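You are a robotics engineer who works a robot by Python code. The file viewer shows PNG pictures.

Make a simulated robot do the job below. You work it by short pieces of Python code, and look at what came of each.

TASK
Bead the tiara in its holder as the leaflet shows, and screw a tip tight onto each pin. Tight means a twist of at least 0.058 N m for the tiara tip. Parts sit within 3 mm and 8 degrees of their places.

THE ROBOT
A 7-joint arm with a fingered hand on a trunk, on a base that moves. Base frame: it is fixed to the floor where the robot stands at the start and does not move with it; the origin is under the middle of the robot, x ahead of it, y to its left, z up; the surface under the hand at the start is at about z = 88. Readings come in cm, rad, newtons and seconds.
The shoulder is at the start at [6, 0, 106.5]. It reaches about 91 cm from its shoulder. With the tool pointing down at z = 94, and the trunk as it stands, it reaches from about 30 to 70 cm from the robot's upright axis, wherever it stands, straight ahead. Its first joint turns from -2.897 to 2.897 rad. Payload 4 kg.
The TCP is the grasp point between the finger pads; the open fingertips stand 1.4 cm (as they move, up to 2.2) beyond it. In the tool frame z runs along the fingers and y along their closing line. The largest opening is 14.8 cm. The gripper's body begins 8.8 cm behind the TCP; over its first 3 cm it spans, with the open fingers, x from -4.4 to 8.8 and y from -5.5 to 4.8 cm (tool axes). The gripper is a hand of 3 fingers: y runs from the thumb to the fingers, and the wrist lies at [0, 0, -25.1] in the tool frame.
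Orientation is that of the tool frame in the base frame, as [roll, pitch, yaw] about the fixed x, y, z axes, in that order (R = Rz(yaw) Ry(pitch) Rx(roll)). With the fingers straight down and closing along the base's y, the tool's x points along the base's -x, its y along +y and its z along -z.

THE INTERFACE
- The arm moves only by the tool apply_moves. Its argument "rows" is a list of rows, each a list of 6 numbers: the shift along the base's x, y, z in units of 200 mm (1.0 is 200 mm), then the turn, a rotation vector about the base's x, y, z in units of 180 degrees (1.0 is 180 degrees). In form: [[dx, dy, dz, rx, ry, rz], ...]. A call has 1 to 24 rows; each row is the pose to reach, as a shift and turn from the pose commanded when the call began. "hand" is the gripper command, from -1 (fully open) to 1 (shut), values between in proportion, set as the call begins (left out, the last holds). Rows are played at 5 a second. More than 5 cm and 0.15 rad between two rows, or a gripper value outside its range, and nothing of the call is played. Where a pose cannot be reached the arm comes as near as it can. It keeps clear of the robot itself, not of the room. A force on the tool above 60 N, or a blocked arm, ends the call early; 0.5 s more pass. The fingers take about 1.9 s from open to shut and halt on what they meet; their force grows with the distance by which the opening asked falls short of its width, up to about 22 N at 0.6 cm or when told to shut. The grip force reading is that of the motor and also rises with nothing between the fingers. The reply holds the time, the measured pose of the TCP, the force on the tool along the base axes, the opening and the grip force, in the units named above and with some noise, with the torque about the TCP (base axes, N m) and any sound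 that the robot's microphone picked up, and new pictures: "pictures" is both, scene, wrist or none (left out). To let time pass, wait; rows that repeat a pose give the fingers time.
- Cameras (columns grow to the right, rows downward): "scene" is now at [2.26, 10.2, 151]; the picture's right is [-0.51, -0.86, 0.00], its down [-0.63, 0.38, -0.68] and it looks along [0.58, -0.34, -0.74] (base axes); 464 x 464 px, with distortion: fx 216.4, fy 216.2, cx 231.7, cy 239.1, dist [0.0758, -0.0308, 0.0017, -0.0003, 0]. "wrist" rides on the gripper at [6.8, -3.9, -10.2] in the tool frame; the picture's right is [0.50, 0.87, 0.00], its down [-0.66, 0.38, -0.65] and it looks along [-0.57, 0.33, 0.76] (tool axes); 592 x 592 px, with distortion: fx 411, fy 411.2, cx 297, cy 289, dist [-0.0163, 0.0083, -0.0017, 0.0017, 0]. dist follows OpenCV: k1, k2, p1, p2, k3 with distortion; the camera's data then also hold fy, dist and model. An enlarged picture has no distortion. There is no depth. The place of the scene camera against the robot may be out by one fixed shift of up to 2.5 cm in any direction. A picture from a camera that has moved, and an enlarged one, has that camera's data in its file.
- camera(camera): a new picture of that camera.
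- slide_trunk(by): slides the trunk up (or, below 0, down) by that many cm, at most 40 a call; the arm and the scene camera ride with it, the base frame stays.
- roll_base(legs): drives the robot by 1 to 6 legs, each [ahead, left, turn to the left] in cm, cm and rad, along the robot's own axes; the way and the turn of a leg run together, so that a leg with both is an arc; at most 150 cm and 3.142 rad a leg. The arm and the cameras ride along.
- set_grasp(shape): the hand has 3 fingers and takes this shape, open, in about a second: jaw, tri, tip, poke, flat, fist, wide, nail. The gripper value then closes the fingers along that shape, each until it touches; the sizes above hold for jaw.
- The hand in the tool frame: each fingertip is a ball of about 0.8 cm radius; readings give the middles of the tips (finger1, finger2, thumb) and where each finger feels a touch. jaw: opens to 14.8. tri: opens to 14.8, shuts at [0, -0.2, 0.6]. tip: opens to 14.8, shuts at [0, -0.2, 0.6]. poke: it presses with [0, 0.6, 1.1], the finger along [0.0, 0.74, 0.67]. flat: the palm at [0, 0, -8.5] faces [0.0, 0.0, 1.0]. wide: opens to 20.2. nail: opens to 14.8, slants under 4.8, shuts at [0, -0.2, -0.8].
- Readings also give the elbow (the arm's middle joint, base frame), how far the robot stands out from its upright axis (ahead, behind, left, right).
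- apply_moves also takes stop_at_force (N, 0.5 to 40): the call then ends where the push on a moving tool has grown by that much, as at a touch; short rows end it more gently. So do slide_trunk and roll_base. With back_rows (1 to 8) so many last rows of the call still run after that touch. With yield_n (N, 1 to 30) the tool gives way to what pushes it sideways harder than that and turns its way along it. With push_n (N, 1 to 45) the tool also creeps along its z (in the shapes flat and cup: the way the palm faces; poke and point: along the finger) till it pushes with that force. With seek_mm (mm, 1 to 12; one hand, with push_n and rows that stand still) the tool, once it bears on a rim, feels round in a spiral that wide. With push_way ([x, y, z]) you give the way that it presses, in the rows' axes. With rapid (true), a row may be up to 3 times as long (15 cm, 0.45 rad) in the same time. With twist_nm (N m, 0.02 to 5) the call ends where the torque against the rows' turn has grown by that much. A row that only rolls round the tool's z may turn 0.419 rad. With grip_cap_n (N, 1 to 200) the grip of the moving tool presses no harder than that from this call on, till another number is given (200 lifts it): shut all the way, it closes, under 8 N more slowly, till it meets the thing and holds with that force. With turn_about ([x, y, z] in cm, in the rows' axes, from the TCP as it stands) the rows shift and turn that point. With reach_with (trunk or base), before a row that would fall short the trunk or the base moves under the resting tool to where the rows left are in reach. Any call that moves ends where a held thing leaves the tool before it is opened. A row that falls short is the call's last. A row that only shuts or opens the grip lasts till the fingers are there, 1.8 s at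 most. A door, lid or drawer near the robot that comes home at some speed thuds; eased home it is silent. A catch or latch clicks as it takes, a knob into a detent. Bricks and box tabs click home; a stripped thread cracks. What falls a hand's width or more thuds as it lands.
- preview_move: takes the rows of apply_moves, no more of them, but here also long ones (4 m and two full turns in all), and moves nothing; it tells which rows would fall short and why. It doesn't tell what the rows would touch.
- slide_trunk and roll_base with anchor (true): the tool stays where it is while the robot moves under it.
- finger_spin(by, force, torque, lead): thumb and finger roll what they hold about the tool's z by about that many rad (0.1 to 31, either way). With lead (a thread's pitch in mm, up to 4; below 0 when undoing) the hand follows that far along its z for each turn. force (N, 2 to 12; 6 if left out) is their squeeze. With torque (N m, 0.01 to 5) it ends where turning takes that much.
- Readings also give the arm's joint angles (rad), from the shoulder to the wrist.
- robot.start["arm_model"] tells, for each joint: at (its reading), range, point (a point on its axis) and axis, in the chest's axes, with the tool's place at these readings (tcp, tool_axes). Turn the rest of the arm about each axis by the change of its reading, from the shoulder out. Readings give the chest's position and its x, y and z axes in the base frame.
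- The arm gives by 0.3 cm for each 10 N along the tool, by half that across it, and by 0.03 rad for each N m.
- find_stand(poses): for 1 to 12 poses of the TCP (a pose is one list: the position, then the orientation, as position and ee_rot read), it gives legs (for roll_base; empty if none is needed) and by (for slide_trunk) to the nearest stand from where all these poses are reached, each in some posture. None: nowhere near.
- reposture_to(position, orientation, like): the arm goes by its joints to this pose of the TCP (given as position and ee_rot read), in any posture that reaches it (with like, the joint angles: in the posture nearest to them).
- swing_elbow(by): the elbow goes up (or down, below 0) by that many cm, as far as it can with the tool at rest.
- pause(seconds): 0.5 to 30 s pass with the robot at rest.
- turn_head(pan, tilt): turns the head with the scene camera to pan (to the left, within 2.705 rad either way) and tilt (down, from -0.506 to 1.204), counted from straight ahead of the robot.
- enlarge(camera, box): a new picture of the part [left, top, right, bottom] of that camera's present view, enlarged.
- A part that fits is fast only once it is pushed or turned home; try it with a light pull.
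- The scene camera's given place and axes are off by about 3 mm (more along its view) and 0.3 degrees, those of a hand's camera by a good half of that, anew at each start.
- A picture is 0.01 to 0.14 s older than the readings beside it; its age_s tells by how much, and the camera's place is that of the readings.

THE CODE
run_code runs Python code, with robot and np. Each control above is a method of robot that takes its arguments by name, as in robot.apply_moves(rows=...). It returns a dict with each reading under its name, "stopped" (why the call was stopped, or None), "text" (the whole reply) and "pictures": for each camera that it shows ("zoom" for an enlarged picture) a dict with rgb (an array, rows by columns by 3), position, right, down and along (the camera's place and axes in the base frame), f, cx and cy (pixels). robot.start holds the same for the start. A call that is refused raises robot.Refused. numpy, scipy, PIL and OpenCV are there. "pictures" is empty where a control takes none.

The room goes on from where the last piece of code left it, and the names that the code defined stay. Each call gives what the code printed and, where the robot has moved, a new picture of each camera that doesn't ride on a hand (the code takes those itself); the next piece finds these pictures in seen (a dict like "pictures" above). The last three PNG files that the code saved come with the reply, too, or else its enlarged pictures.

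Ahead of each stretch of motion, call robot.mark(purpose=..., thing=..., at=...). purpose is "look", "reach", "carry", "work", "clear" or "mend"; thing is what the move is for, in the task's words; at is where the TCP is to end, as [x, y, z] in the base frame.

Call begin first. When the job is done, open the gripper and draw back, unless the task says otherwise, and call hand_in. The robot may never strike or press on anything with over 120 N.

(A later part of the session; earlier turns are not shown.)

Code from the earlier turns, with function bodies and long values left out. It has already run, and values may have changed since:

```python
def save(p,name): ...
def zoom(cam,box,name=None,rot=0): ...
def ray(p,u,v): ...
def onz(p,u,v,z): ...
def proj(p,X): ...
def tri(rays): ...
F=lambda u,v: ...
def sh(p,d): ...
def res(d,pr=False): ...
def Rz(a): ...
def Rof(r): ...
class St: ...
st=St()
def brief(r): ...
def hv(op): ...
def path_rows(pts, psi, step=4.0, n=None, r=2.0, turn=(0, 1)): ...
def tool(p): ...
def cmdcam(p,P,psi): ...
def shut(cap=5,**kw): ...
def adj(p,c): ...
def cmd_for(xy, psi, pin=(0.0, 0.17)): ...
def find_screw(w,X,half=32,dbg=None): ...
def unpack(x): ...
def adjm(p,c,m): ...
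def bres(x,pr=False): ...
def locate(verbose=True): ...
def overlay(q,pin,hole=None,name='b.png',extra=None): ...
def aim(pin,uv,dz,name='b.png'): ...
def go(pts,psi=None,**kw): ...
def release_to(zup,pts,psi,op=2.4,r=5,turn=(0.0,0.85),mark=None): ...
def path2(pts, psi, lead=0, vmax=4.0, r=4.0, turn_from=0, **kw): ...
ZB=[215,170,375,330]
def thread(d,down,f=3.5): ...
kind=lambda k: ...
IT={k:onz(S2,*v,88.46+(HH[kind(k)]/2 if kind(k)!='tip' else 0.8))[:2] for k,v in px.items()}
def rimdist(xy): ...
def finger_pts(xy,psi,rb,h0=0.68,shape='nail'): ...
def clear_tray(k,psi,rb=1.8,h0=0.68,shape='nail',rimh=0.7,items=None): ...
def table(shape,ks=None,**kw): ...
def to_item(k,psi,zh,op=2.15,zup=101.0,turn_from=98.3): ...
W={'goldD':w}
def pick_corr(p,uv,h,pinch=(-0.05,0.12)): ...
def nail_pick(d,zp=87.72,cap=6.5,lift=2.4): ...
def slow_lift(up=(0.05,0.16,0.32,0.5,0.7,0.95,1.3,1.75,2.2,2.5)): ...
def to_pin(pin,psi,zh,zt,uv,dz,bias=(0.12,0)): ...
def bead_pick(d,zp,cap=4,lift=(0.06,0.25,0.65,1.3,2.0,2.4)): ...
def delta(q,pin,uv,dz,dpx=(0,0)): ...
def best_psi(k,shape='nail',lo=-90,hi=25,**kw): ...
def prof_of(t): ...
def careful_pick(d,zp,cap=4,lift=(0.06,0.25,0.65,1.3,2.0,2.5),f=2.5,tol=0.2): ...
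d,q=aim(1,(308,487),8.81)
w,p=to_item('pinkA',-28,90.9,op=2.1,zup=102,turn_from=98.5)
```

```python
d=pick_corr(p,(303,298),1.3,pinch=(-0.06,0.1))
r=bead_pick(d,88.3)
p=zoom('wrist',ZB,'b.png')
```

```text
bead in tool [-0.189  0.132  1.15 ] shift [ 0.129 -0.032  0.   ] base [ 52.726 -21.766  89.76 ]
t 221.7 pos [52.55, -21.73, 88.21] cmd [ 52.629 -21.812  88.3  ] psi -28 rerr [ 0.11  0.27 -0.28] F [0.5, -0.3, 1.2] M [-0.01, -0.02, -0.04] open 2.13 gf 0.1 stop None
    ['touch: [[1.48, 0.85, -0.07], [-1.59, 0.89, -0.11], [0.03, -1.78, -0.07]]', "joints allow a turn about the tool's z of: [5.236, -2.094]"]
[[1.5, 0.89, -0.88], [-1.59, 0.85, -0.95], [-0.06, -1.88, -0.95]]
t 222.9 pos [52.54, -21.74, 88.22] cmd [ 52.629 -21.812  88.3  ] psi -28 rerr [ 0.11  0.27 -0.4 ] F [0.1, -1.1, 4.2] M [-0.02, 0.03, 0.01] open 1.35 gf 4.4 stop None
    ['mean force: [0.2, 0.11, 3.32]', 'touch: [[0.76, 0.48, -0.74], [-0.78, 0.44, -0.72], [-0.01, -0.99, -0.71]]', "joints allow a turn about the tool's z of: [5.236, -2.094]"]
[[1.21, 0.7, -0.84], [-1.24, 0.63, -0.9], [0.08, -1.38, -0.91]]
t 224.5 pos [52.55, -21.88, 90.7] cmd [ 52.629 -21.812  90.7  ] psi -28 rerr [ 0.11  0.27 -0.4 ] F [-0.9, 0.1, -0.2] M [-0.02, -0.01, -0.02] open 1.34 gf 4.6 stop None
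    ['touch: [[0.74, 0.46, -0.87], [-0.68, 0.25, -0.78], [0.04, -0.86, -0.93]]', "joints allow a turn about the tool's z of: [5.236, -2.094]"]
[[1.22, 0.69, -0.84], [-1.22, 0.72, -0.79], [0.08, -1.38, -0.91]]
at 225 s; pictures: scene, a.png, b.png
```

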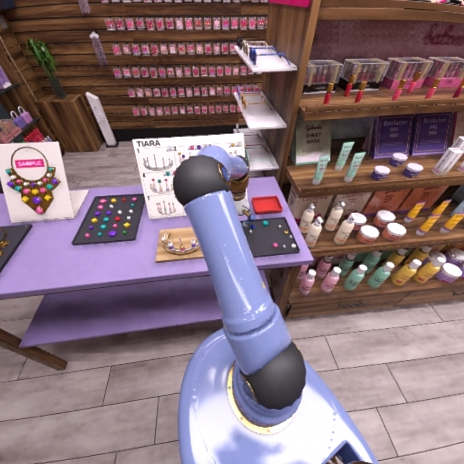

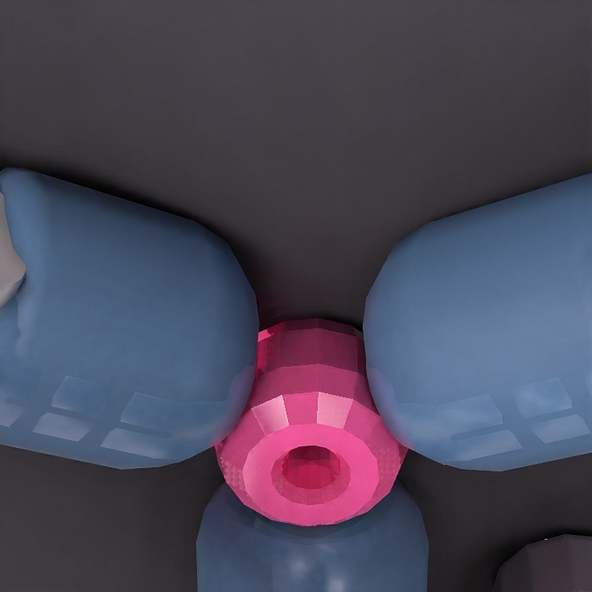

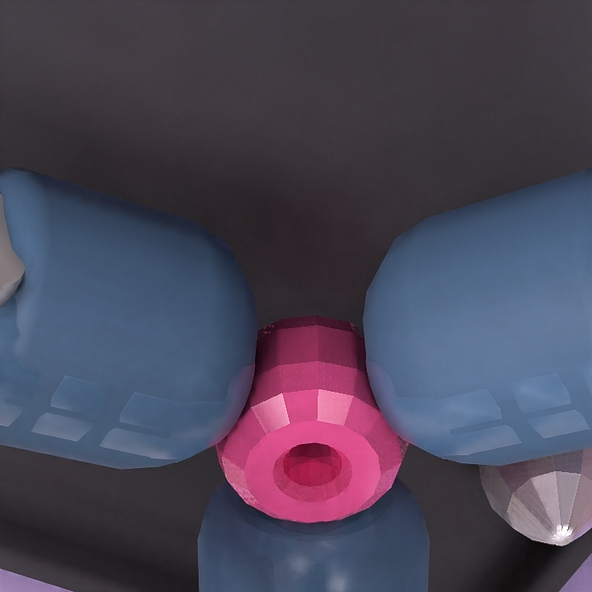

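```python
del IT['pinkA']
robot.mark(purpose='carry',thing='pink bead',at=[52.1,-3.5,93.7])
d,q=to_pin(4,-28,96.35,98.3,(312,472),8.93,bias=(0.06,0.0))
```

```text
t 227.0 pos [52.05, -3.43, 96.35] cmd [51.888 -3.565 96.35 ] psi -28 rerr [ 0.11  0.27 -0.4 ] F [-0.1, -0.1, -0.8] M [0.0, -0.01, 0.01] open 1.3 gf 3.8 stop None
    ['touch: [[0.74, 0.34, -0.83], [-0.69, 0.3, -0.82], [-0.01, -0.78, -0.73]]', "joints allow a turn about the tool's z of: [5.061, -1.745]"]
screws ['sBL', 'sFR'] corr [-0.028 -0.115  0.077] [-0.006 -0.012 -0.026] res [-0.2  0.2  0.  -0.1]
cam [ 44.122  -3.825 106.557] hole [52.077 -3.537 97.627] to pin top [-0.002  0.021 -2.051]
at 227 s; pictures: scene, a.png, b.png
```

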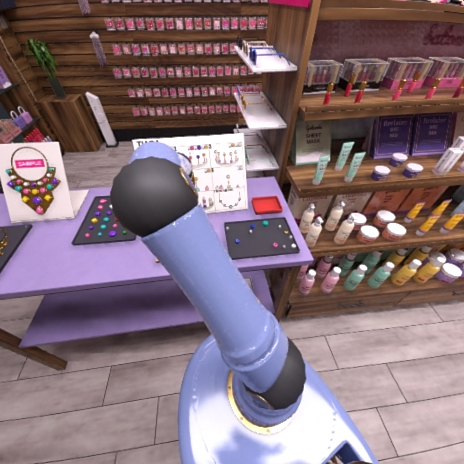

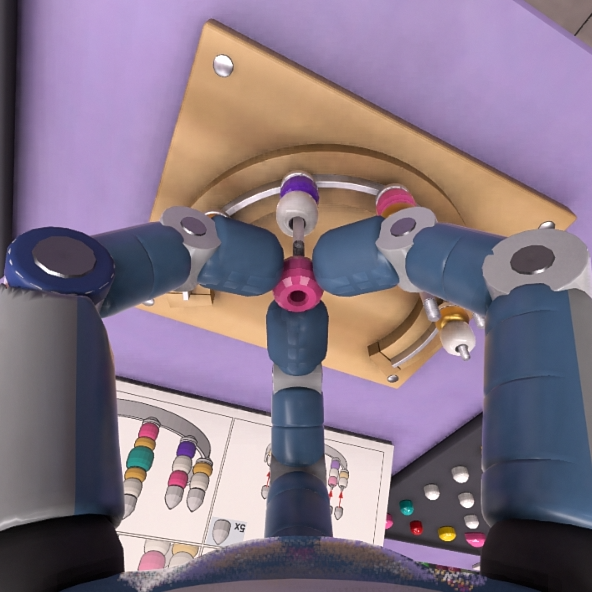

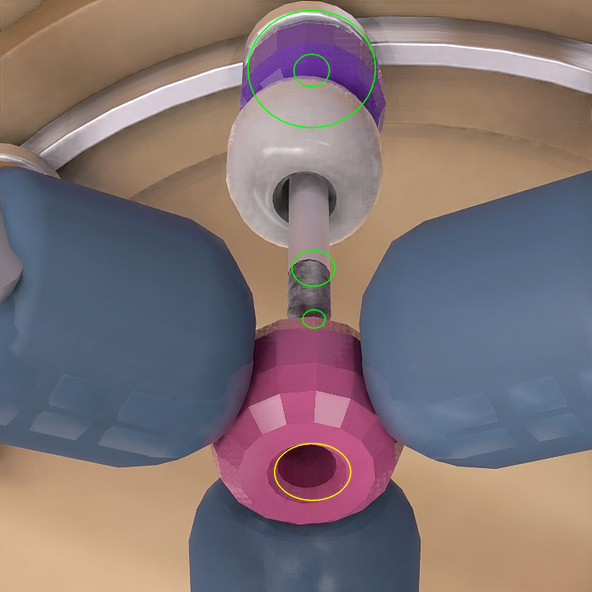

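```python
d=delta(q,4,(306,473),8.93,(-4.5,0))
r=thread(d,2.65)
d,q=aim(4,(306,473),8.93)
```

```text
delta [-0.013  0.03  -2.051]
t 228.7 pos [51.86, -3.42, 93.67] cmd [51.875 -3.535 93.7  ] psi -28 rerr [ 0.11  0.27 -0.4 ] F [1.4, 0.9, 0.7] M [-0.01, 0.03, 0.01] open 1.3 gf 4.1 stop None
    ['touch: [[0.73, 0.27, -0.85], [-0.86, 0.32, -0.84], [-0.08, -0.76, -0.92]]', "joints allow a turn about the tool's z of: [5.061, -2.618]"]
screws ['sBR', 'sBL', 'sFR'] corr [ 0.068  0.014 -0.054] [-0.011 -0.007 -0.027] res [ 0.4  0.5 -0.7  0.   0.1 -0.3]
cam [ 44.048  -3.826 103.906] hole [52.005 -3.589 94.976] to pin top [0.07  0.073 0.6  ]
at 229 s; pictures: scene, a.png, b.png
```

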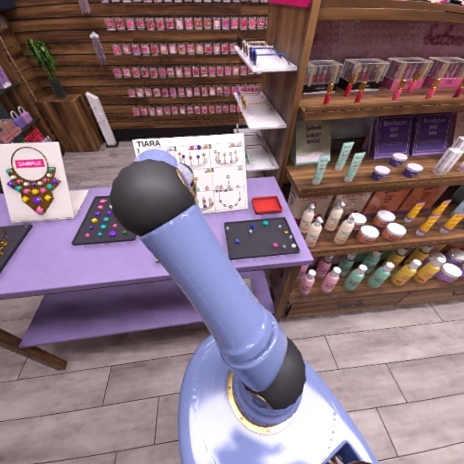

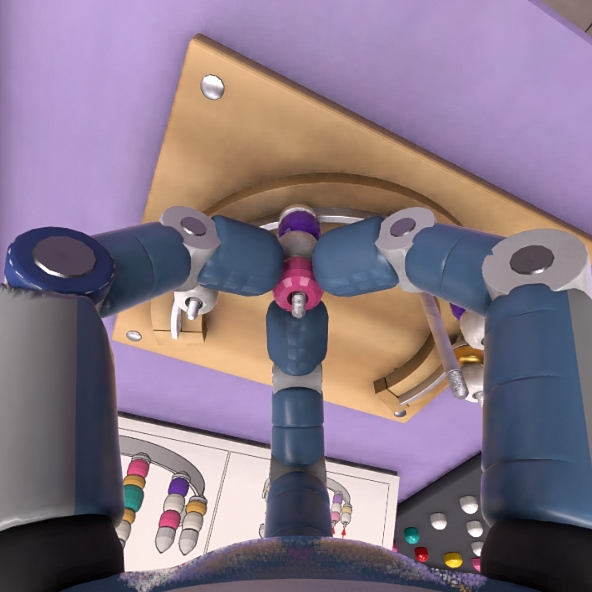

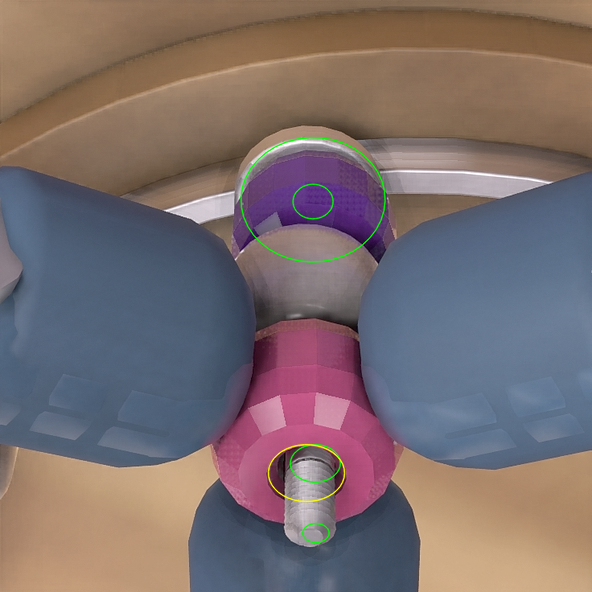

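```python
w=W['whiteC']; ref=onz(w,298,249,89.88)[:2]
for n,uv,z in [('tipE',(246,180),90.26),('pinkC',(353,149),89.76),('tipD',(241,323),90.26)]: print(n,onz(w,*uv,z)[:2]-ref+[38.72,-33.75],IT[n]); IT[n]=onz(w,*uv,z)[:2]-ref+[38.72,-33.75]
print([(s,round(clear_tray('pinkC',s,h0=0.75,rimh=0.8,rb=1.75)[0],2)) for s in list(range(-90,-72,2))+list(range(-26,-8,2))])
psi=best_psi('pinkC',h0=0.75,rimh=0.8,rb=1.75,lo=-92,hi=-70)[1]
w,p=to_item('pinkC',psi,91.0,op=2.0,zup=101.5,turn_from=98.3)
W['pinkC']=w
```

```text
tipE [ 36.076 -32.219] [ 35.9 -32. ]
pinkC [ 38.337 -30.058] [ 38.33 -29.98]
tipD [ 38.472 -37.553] [ 38.45 -37.42]
[(-90, np.float64(-0.07)), (-88, np.float64(-0.05)), (-86, np.float64(-0.02)), (-84, np.float64(-0.01)), (-82, np.float64(0.02)), (-80, np.float64(0.04)), (-78, np.float64(0.08)), (-76, np.float64(0.05)), (-74, np.float64(-0.04)), (-26, np.float64(-0.34)), (-24, np.float64(-0.27)), (-22, np.float64(-0.19)), (-20, np.float64(-0.1)), (-18, np.float64(-0.04)), (-16, np.float64(-0.06)), (-14, np.float64(-0.08)), (-12, np.float64(-0.1)), (-10, np.float64(-0.11))]
t 233.1 pos [38.3, -29.76, 90.89] cmd [ 38.337 -30.058  91.   ] psi -78 rerr [ 0.27  0.09 -0.36] F [0.6, 1.4, -0.2] M [-0.02, 0.0, 0.01] open 1.94 gf 0.0 stop None
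    ["joints allow a turn about the tool's z of: [4.887, -2.967]"]
at 233 s; pictures: scene, a.png, b.png
```

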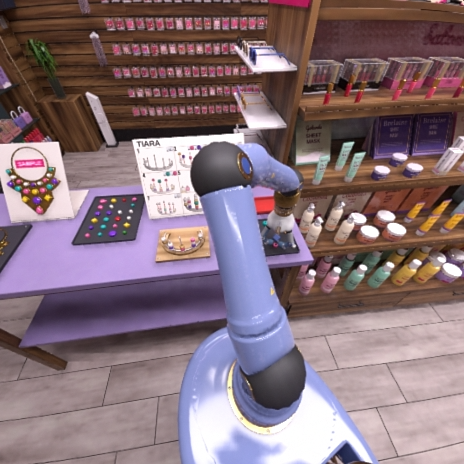

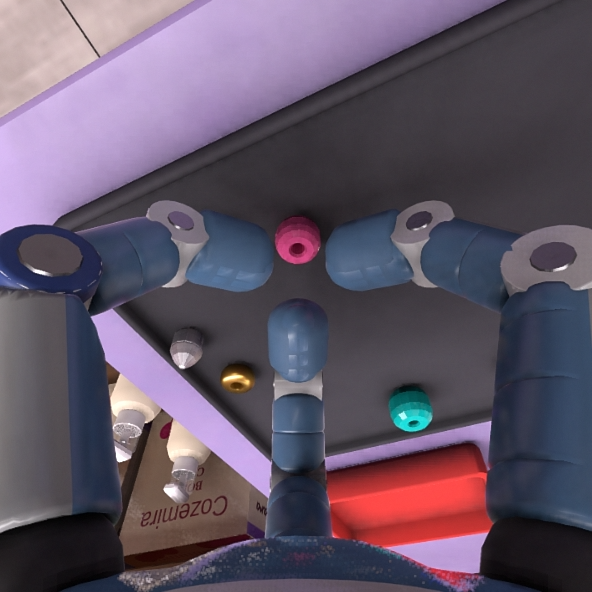

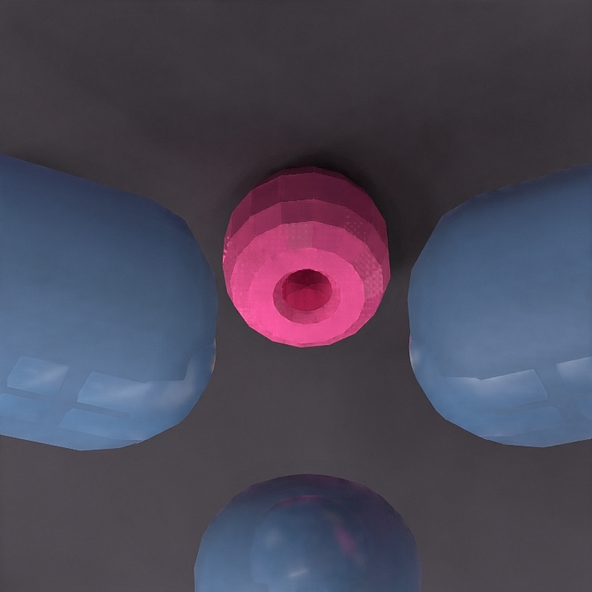

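```python
d=pick_corr(p,(307,296),1.3,pinch=(-0.06,0.1))
r=careful_pick(d,88.38,f=3.5)
p=zoom('wrist',ZB,'b.png')
```

```text
bead in tool [-0.216  0.19   1.255] shift [ 0.121 -0.133  0.   ] base [ 38.448 -30.107  89.76 ]
t 234.6 pos [38.38, -30.11, 88.22] cmd [ 38.458 -30.191  88.38 ] psi -78 rerr [ 0.27  0.09 -0.36] F [-0.3, 0.3, 0.4] M [-0.03, 0.02, 0.03] open 1.99 gf 0.0 stop None
    ['touch: [[1.63, 0.88, 0.04], [-1.54, 0.84, -0.04], -]', "joints allow a turn about the tool's z of: [4.887, -2.967]"]
[[1.62, 0.89, -0.82], [-1.48, 0.8, -0.83], [0.05, -1.82, -0.77]]
t 235.6 pos [38.37, -30.11, 88.17] cmd [ 38.458 -30.191  88.38 ] psi -78 rerr [ 0.27  0.09 -0.36] F [-0.2, 0.7, 2.3] M [0.0, 0.02, 0.02] open 1.43 gf 3.5 stop None
    ['mean force: [0.15, -0.08, 1.72]', 'touch: [[0.74, 0.36, -0.79], [-0.78, 0.46, -0.76], [-0.02, -0.89, -0.83]]', "joints allow a turn about the tool's z of: [4.887, -2.967]"]
[[1.25, 0.73, -0.91], [-1.24, 0.7, -0.93], [-0.02, -1.41, -0.95]]
t 237.1 pos [38.47, -29.97, 90.78] cmd [ 38.458 -30.191  90.88 ] psi -78 rerr [ 0.18  0.   -0.36] F [0.0, 0.4, 0.3] M [0.04, -0.02, -0.01] open 1.43 gf 3.6 stop None
    ['touch: [[0.74, 0.42, -0.91], [-0.69, 0.24, -0.9], [0.03, -0.78, -0.92]]', "joints allow a turn about the tool's z of: [4.887, -2.967]"]
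[[1.25, 0.73, -0.91], [-1.24, 0.7, -0.93], [-0.02, -1.41, -0.95]]
at 237 s; pictures: scene, a.png, b.png
```

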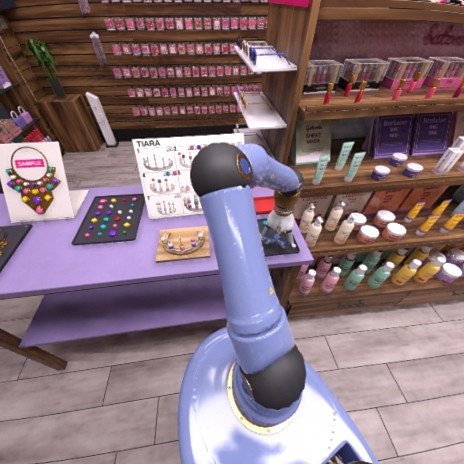

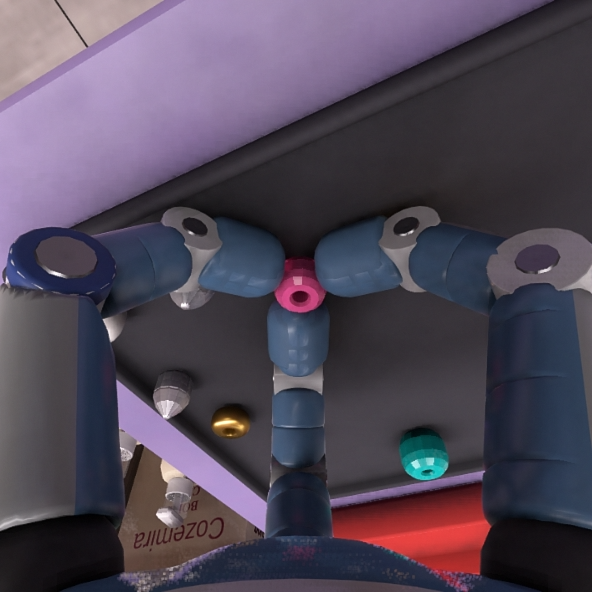

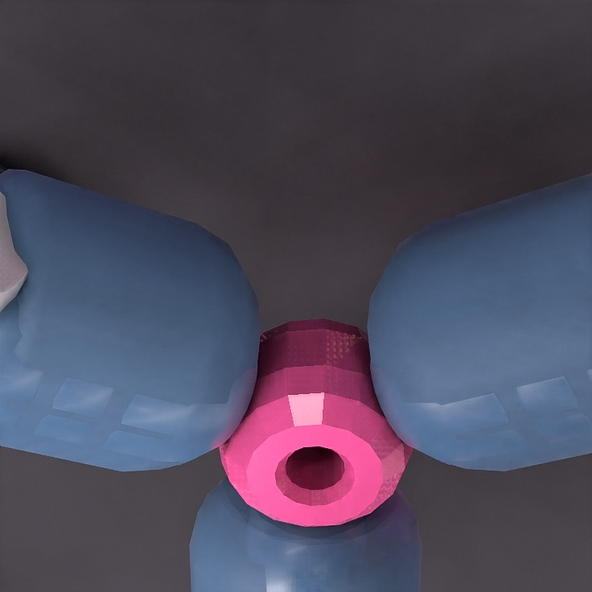

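```python
del IT['pinkC']
robot.mark(purpose='carry',thing='pink bead',at=[55.2,3.6,93.7])
d,q=to_pin(2,-82,96.35,100.7,(315,476),8.9,bias=(0.08,-0.17))
```

```text
t 241.4 pos [54.9, 3.69, 96.33] cmd [55.026  3.589 96.35 ] psi -82 rerr [ 0.08 -0.14 -0.08] F [-0.3, 0.5, 0.0] M [0.02, 0.02, 0.03] open 1.36 gf 4.3 stop None
    ['touch: [[0.67, 0.33, -0.95], [-0.62, 0.4, -0.89], [-0.18, -0.74, -0.89]]', "joints allow a turn about the tool's z of: [3.84, -2.793]"]
screws ['sBR', 'sFL'] corr [ 0.088  0.214 -0.033] [ 0.006 -0.012  0.099] res [ 0.9  0.4 -0.4 -0.3]
cam [ 50.088   9.924 106.497] hole [55.139  3.589 97.597] to pin top [ 0.086  0.028 -2.021]
at 241 s; pictures: scene, a.png, b.png
```

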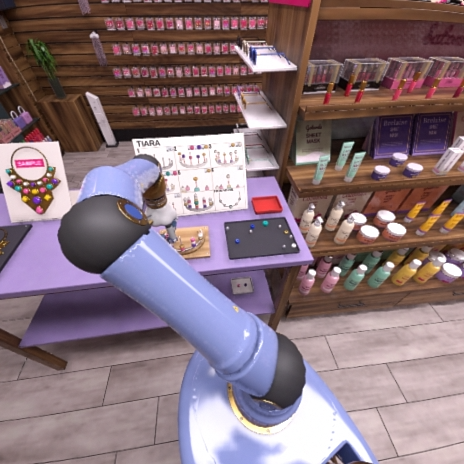

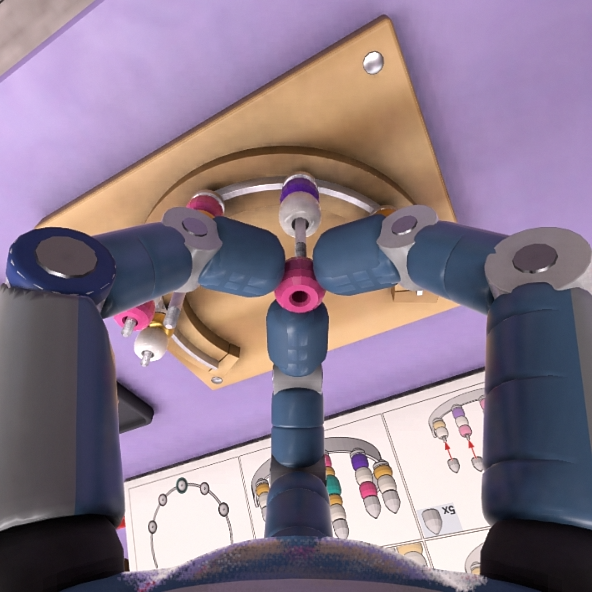

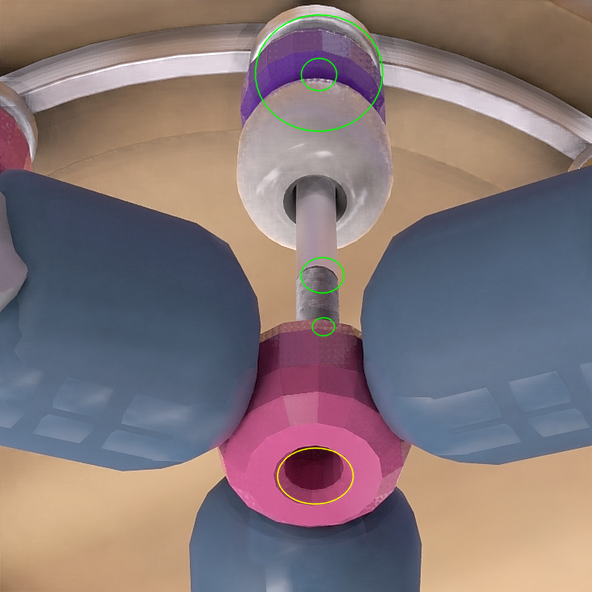

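```python
d=delta(q,2,(313,475),8.9,(-5,0))
r=thread(d,2.62)
d,q=aim(2,(313,475),8.9)
```

```text
delta [ 0.069  0.002 -2.021]
t 243.1 pos [55.03, 3.67, 93.52] cmd [55.095  3.59  93.73 ] psi -82 rerr [-0.04 -0.1  -0.6 ] F [-0.1, -0.2, 0.2] M [-0.01, 0.01, 0.0] open 1.36 gf 3.7 stop None
    ['touch: [[0.71, 0.24, -0.88], [-0.69, 0.43, -0.94], [-0.09, -0.78, -0.82]]', "joints allow a turn about the tool's z of: [3.84, -3.665]"]
screws ['sBR', 'sBL', 'sFL'] corr [-0.091  0.212  0.009] [ 0.001 -0.005  0.047] res [ 0.7  0.3 -0.4  0.3 -0.1 -0.5]
cam [ 50.309   9.962 103.839] hole [55.255  3.6   94.939] to pin top [-0.03   0.018  0.637]
at 243 s; pictures: scene, a.png, b.png
```

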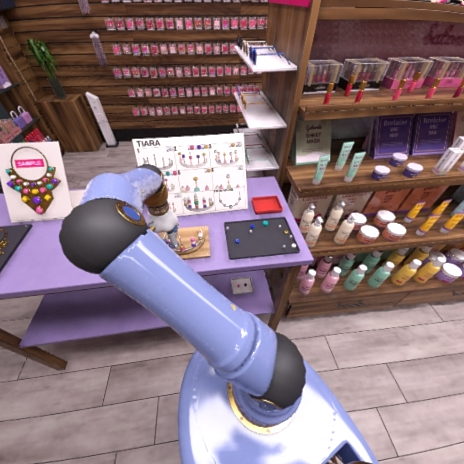

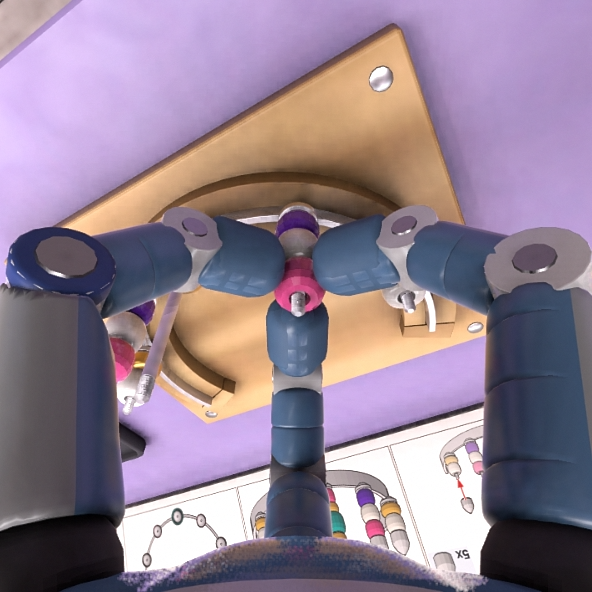

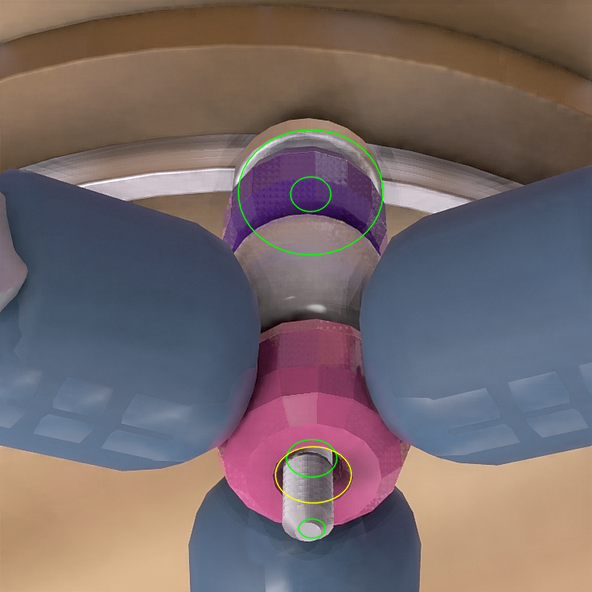

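```python
print([(s,round(clear_tray('teal',s,h0=0.87,rimh=0.8,rb=2.05)[0],2)) for s in range(-40,20,4)])
IT['teal']=np.array([49.47,-33.78])
w,p=to_item('teal',2,91.2,op=2.55,zup=102,turn_from=98.5)
W['teal']=w
```

```text
[(-40, np.float64(-0.4)), (-36, np.float64(-0.38)), (-32, np.float64(-0.34)), (-28, np.float64(-0.33)), (-24, np.float64(-0.29)), (-20, np.float64(-0.24)), (-16, np.float64(-0.2)), (-12, np.float64(-0.13)), (-8, np.float64(-0.06)), (-4, np.float64(0.03)), (0, np.float64(0.13)), (4, np.float64(0.25)), (8, np.float64(0.28)), (12, np.float64(0.15)), (16, np.float64(0.05))]
t 248.6 pos [49.23, -33.58, 91.04] cmd [ 49.47 -33.78  91.2 ] psi 2 rerr [ 0.03  0.17 -0.13] F [-0.2, -0.1, 0.2] M [0.0, -0.03, 0.0] open 2.46 gf 0.1 stop None
    ["joints allow a turn about the tool's z of: [5.934, -1.222]"]
at 249 s; pictures: scene, a.png, b.png
```

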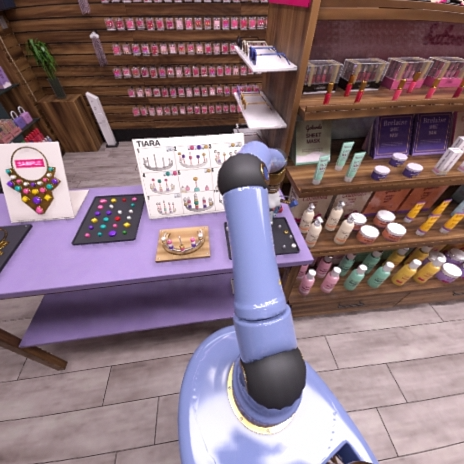

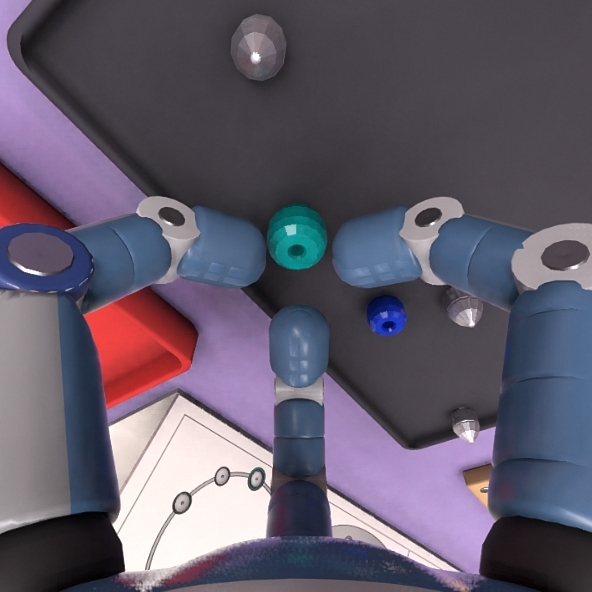

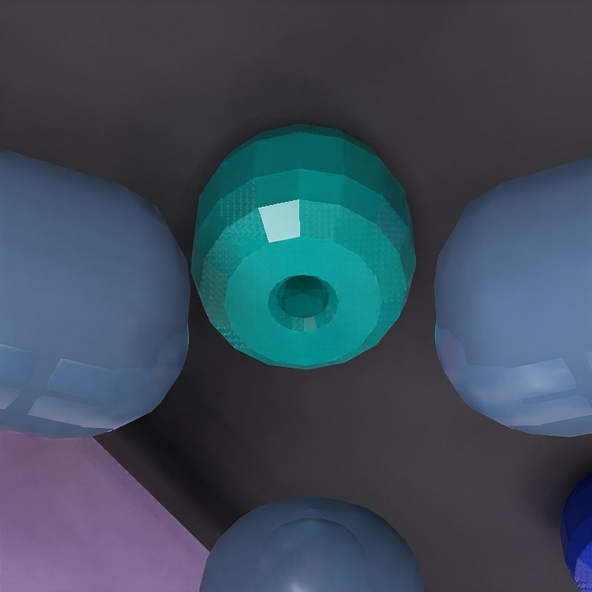

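```python
d=pick_corr(p,(303,303),1.73,pinch=(-0.06,0.1))
r=bead_pick(d,88.48,lift=(0.06,0.25,0.65,1.3,2.0,2.5))
p=zoom('wrist',ZB,'b.png')
```

```text
bead in tool [-0.119  0.092  0.96 ] shift [ 0.06  -0.006  0.   ] base [ 49.558 -33.543  90.19 ]
t 249.7 pos [49.48, -33.53, 88.43] cmd [ 49.53  -33.786  88.48 ] psi 2 rerr [ 0.03  0.17 -0.25] F [0.1, 0.6, 1.1] M [0.05, -0.08, -0.02] open 2.46 gf 0.2 stop None
    ['touch: [-, [-4.01, 1.96, -0.71], -]', "joints allow a turn about the tool's z of: [5.934, -1.222]"]
[[1.8, 1.0, -0.72], [-1.66, 1.04, -0.74], [0.04, -2.02, -0.82]]
t 251.1 pos [49.49, -33.69, 88.35] cmd [ 49.53  -33.786  88.48 ] psi 2 rerr [ 0.03  0.17 -0.25] F [0.3, -1.0, 0.7] M [-0.02, -0.01, 0.04] open 1.89 gf 4.0 stop None
    ['mean force: [-0.1, 0.41, 0.54]', 'touch: [[0.89, 0.57, -0.86], [-0.88, 0.58, -0.89], [-0.03, -0.99, -0.89]]', "joints allow a turn about the tool's z of: [5.934, -1.222]"]
[[1.39, 0.83, -0.82], [-1.45, 0.89, -0.89], [0.02, -1.56, -0.91]]
t 252.7 pos [49.45, -33.62, 90.86] cmd [ 49.53  -33.786  90.98 ] psi 2 rerr [ 0.03  0.17 -0.25] F [0.2, 0.9, -0.4] M [0.02, 0.0, -0.01] open 1.82 gf 3.1 stop None
    ['touch: [[0.87, 0.58, -0.75], [-0.9, 0.49, -0.89], [0.0, -1.11, -0.78]]', "joints allow a turn about the tool's z of: [5.934, -1.222]"]
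[[1.39, 0.83, -0.82], [-1.42, 0.68, -0.83], [-0.04, -1.7, -0.84]]
at 253 s; pictures: scene, a.png, b.png
```

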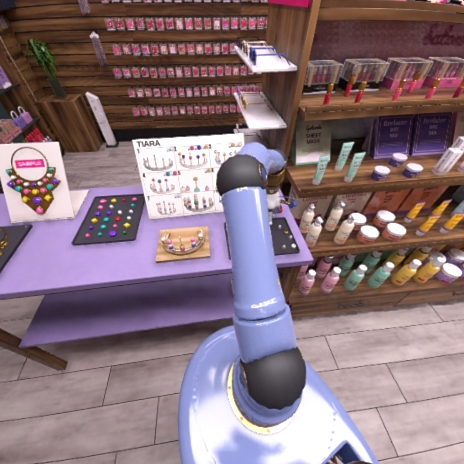

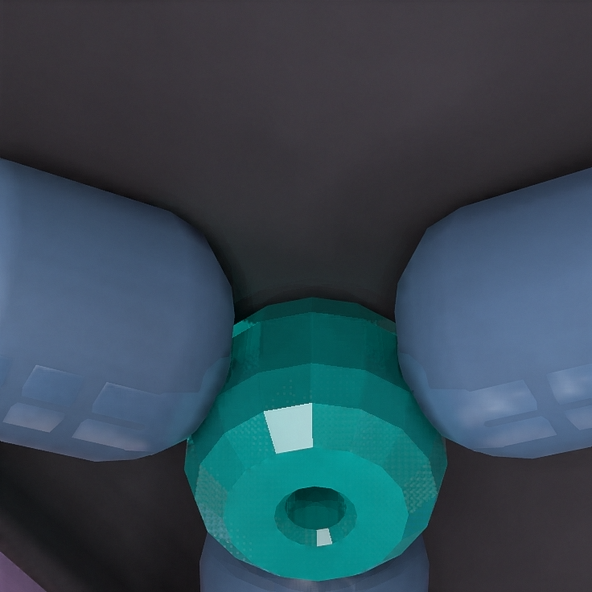

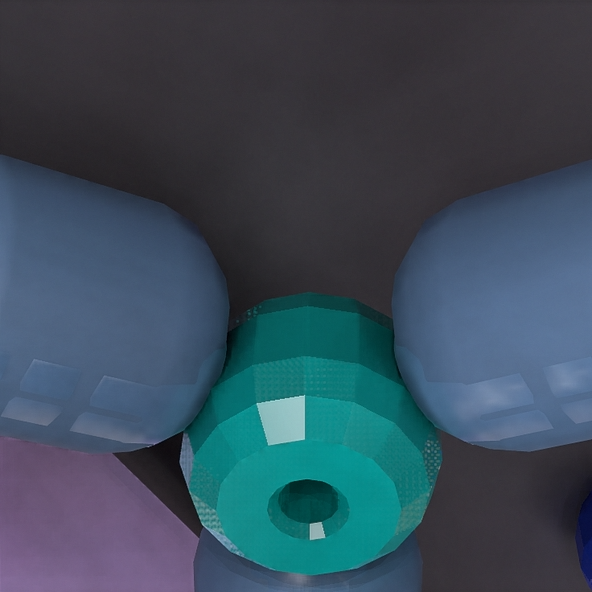

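```python
print(onz(tool(p),308,509,-1.6),onz(tool(p),313,475,-1.3),onz(tool(p),314,484,-1.37))
del IT['teal']
robot.mark(purpose='carry',thing='teal bead',at=[52.55,0.55,93.3])
d,q=to_pin(3,-50,98.75,100.5,(308,509),8.6,bias=(0.1,-0.03))
```

```text
[-0.213  0.192 -1.6  ] [-0.119  0.184 -1.3  ] [-0.143  0.207 -1.37 ]
t 256.6 pos [52.29, 0.62, 98.76] cmd [52.324  0.6   98.75 ] psi -50 rerr [ 0.2   0.21 -0.11] F [0.9, 0.4, 0.2] M [0.02, -0.02, -0.02] open 1.78 gf 3.0 stop None
    ['touch: [[0.92, 0.53, -0.82], [-0.81, 0.6, -0.79], [-0.01, -1.02, -0.74]]', "joints allow a turn about the tool's z of: [4.538, -2.269]"]
screws ['sBR', 'sBL', 'sFR', 'sFL'] corr [0.029 0.115 0.023] [-0.033 -0.029  0.077] res [ 0.3  1.   0.1  0.1  0.2 -0.1 -0.4 -0.6]
cam [ 44.879   3.235 108.943] hole [ 52.454   0.476 100.343] to pin top [ 0.114  0.064 -2.478]
at 257 s; pictures: scene, a.png, b.png
```

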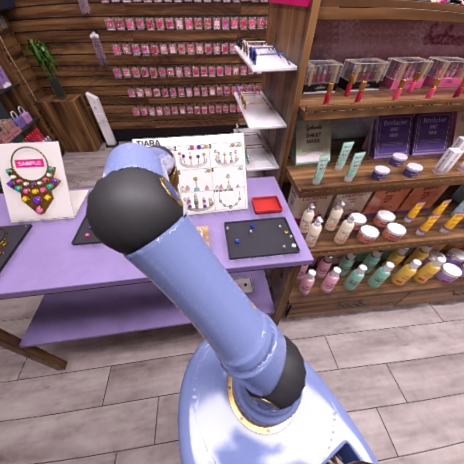

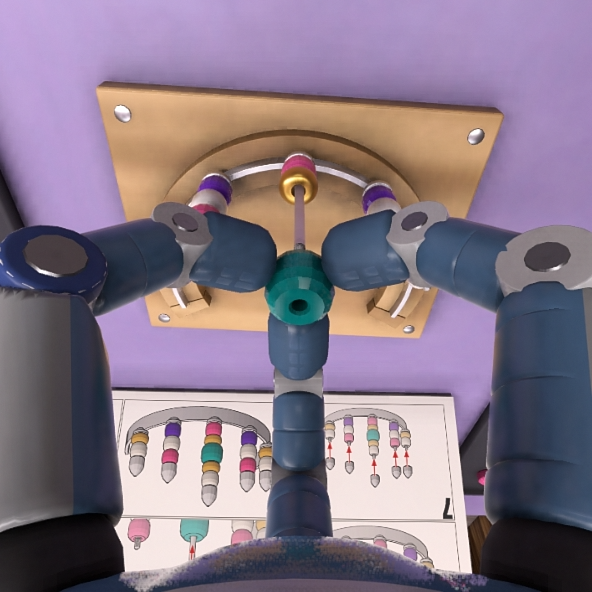

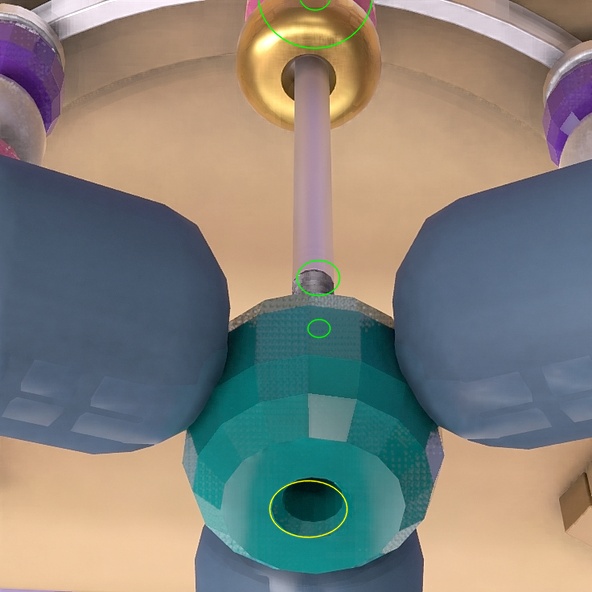

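```python
d=delta(q,3,(312,507),8.57,(-4.5,0))
r=thread(d,5.5)
d,q=aim(3,(312,507),8.57)
```

```text
delta [ 0.136 -0.02  -2.508]
t 259.8 pos [52.44, 0.74, 93.23] cmd [52.46  0.58 93.25] psi -50 rerr [ 0.2   0.21 -0.11] F [0.7, -1.4, 1.0] M [-0.03, -0.01, 0.02] open 1.65 gf 3.4 stop None
    ["joints allow a turn about the tool's z of: [4.538, -3.142]"]
screws ['sBR', 'sBL', 'sFR', 'sFL'] corr [-0.158 -0.037 -0.054] [-0.028  0.012 -0.006] res [ 0.1  0.5 -0.3 -0.2  0.  -0.2 -0.  -0.1]
cam [ 45.072   3.293 103.346] hole [52.648  0.582 94.776] to pin top [-0.08  -0.042  3.089]
at 260 s; pictures: scene, a.png, b.png
```

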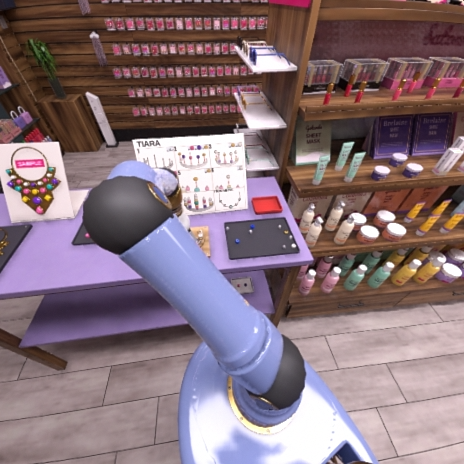

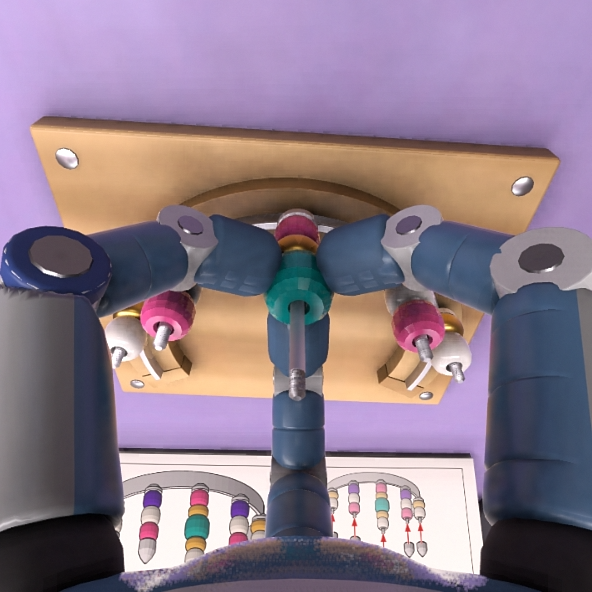

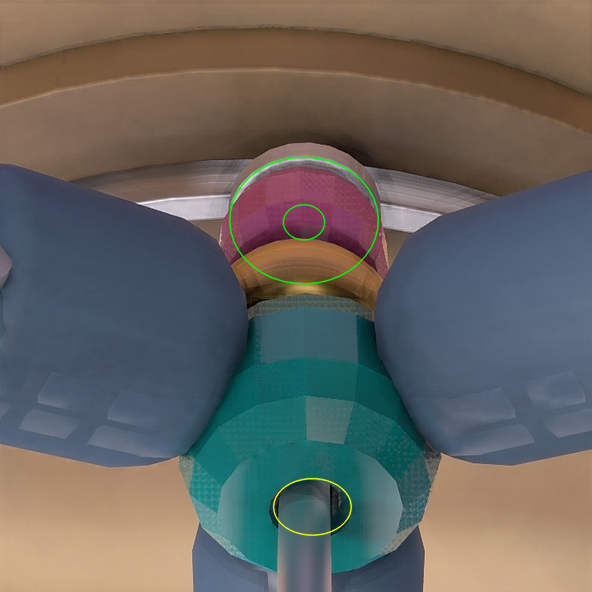

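```python
IT['goldA']=np.array([41.68,-38.0])
for s in (-4,0,4): print(s,[clear_tray('goldA',s,h0=h,rimh=0.8,rb=1.25) for h in (1.3,1.42)])
w,p=to_item('goldA',0,91.2,op=2.5,zup=102,turn_from=98.6)
W['goldA']=w
```

```text
-4 [(np.float64(-0.03797727334817691), 'rim'), (np.float64(0.0756273978640184), 'rim')]
0 [(np.float64(-0.021754346691156723), 'rim'), (np.float64(0.089714762445128), 'rim')]
4 [(np.float64(-0.02023515111444052), 'tipD'), (np.float64(0.059168738863001114), 'tipD')]
t 265.5 pos [41.62, -37.92, 91.14] cmd [ 41.68 -38.    91.2 ] psi 0 rerr [-0.02  0.23 -0.38] F [0.8, 0.2, 0.7] M [-0.03, 0.04, 0.01] open 2.42 gf 0.1 stop None
    ["joints allow a turn about the tool's z of: [6.109, -1.222]"]
at 266 s; pictures: scene, a.png, b.png
```

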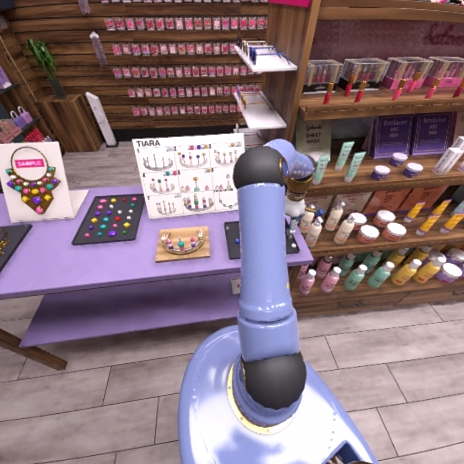

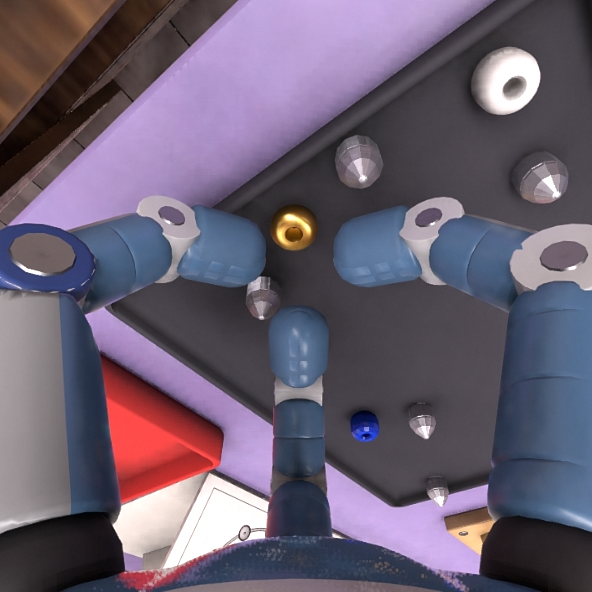

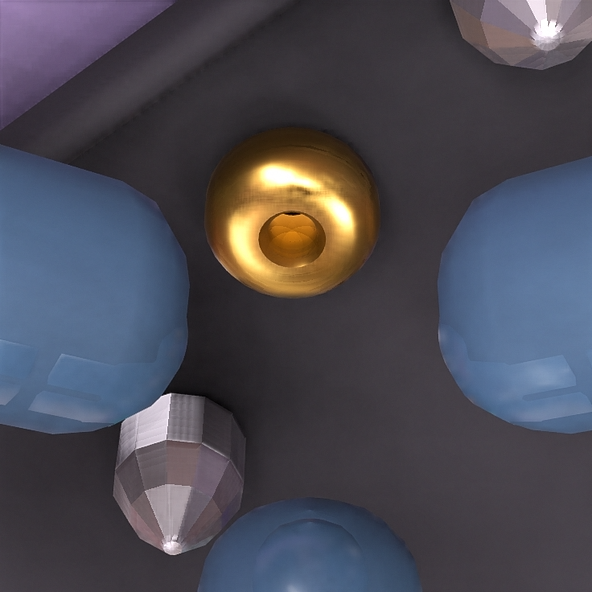

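```python
d=pick_corr(p,(292,240),0.88,pinch=(-0.06,0.1))
ref=onz(p,292,240,89.34)[:2]
for n,X in [('tipD',onz(p,546,35,90.26)),('tipC',onz(p,170,546,90.26)),('whiteE',onz(w,514,89,89.88)),('tipE',onz(w,550,186,90.26))]:
    v=X[:2]-ref; IT[n]=IT['goldA']+v; print(n,v,np.linalg.norm(v),np.degrees(np.arctan2(v[1],v[0])),IT[n])
print('rim foot',(onz(p,200,72,88.46)[:2]-ref)@np.array([-0.399,-0.917]))
for s in (-4,-2,0,2,4): print(s,[clear_tray('goldA',s,h0=h,rimh=0.8,rb=1.25) for h in (1.3,1.42)])
a=st.P+[d[0],d[1],-0.6]
r=go([a,[a[0],a[1],88.85]],op=0.85,n=6,r=0.2,stop_at_force=2); print(r['fingertips'],st.P)
save(robot.camera(camera='wrist')['pictures']['wrist'],'a.png'); p=zoom('wrist',ZB,'b.png')
```

```text
bead in tool [-0.071 -0.055  1.81 ] shift [ 0.011 -0.155  0.   ] base [ 41.739 -38.038  89.34 ]
tipD [-3.16   0.502] 3.199993396199816 170.9654079536259 [ 38.52  -37.498]
tipC [3.316 0.441] 3.3451409685816738 7.5672141191867 [ 44.996 -37.559]
whiteE [-7.022  2.59 ] 7.48474861370079 159.75729120233655 [ 34.658 -35.41 ]
tipE [-5.696  5.389] 7.841487790616582 136.58461527826086 [ 35.984 -32.611]
rim foot 1.5187816374844105
-4 [(np.float64(-0.03797727334817691), 'rim'), (np.float64(0.0756273978640184), 'rim')]
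-2 [(np.float64(-0.030501224897956924), 'rim'), (np.float64(0.08210989774344768), 'rim')]
0 [(np.float64(-0.021754346691156723), 'rim'), (np.float64(0.089714762445128), 'rim')]
2 [(np.float64(-0.011618448114849023), 'rim'), (np.float64(0.07043963957890997), 'tipD')]
4 [(np.float64(-0.07366364222712696), 'tipD'), (np.float64(-0.00032051181917025495), 'tipD')]
t 267.4 pos [41.63, -38.15, 89.09] cmd [ 41.63 -38.15  89.09] psi 0 rerr [-0.02  0.23 -0.38] F [0.3, 0.0, 0.1] M [0.0, -0.01, -0.03] open 0.59 gf 3.7 stop stopped in row 6: the force on the tool changed by as much as was asked; the commanded pose now lies on the row's line, as far along as the tool got
    ["joints allow a turn about the tool's z of: [6.109, -1.222]", "stopped in row 6: the force on the tool changed by as much as was asked; the commanded pose now lies on the row's line, as far along as the tool got"]
[[0.62, 0.45, -1.07], [-0.74, 0.36, -1.02], [0.02, -1.01, -0.92]] [ 41.691 -38.155  89.09 ]
at 267 s; pictures: scene, a.png, b.png
```

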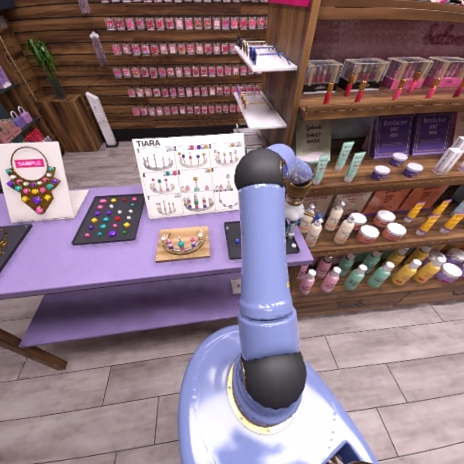

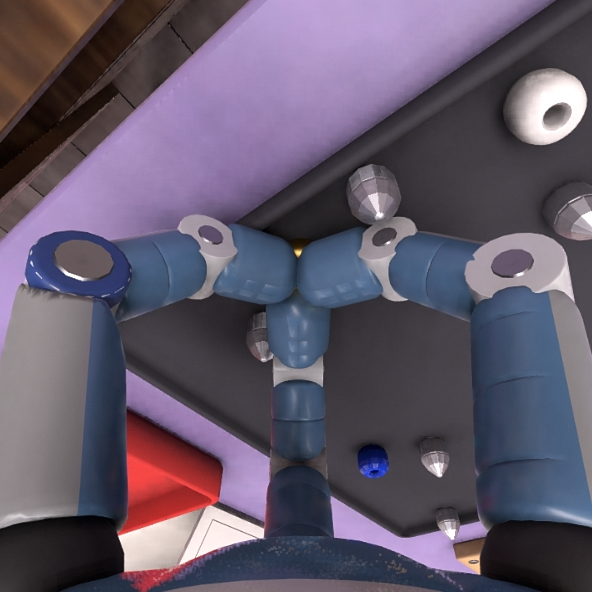

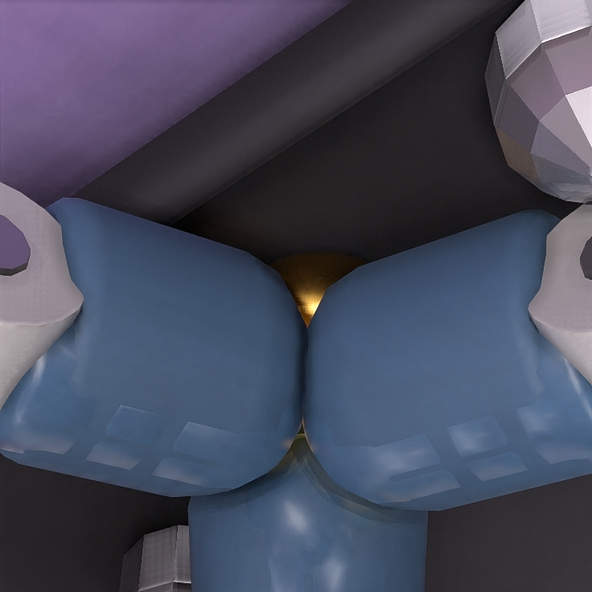

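```python
r=go(st.P+[0,0,-0.12],op=1.15,n=2,hold=2); print(r['fingertips'])
save(robot.camera(camera='wrist')['pictures']['wrist'],'a.png'); p=zoom('wrist',ZB,'b.png')
```

```text
t 268.5 pos [41.65, -38.15, 89.04] cmd [ 41.691 -38.155  88.97 ] psi 0 rerr [-0.02  0.23 -0.38] F [0.3, -0.4, -0.7] M [-0.02, -0.05, -0.01] open 1.22 gf 0.1 stop None
    ['mean force: [0.13, -0.35, -0.16]', "joints allow a turn about the tool's z of: [6.109, -1.222]"]
[[1.13, 0.61, -0.83], [-1.2, 0.67, -0.79], [-0.01, -1.41, -0.77]]
at 269 s; pictures: scene, a.png, b.png
```

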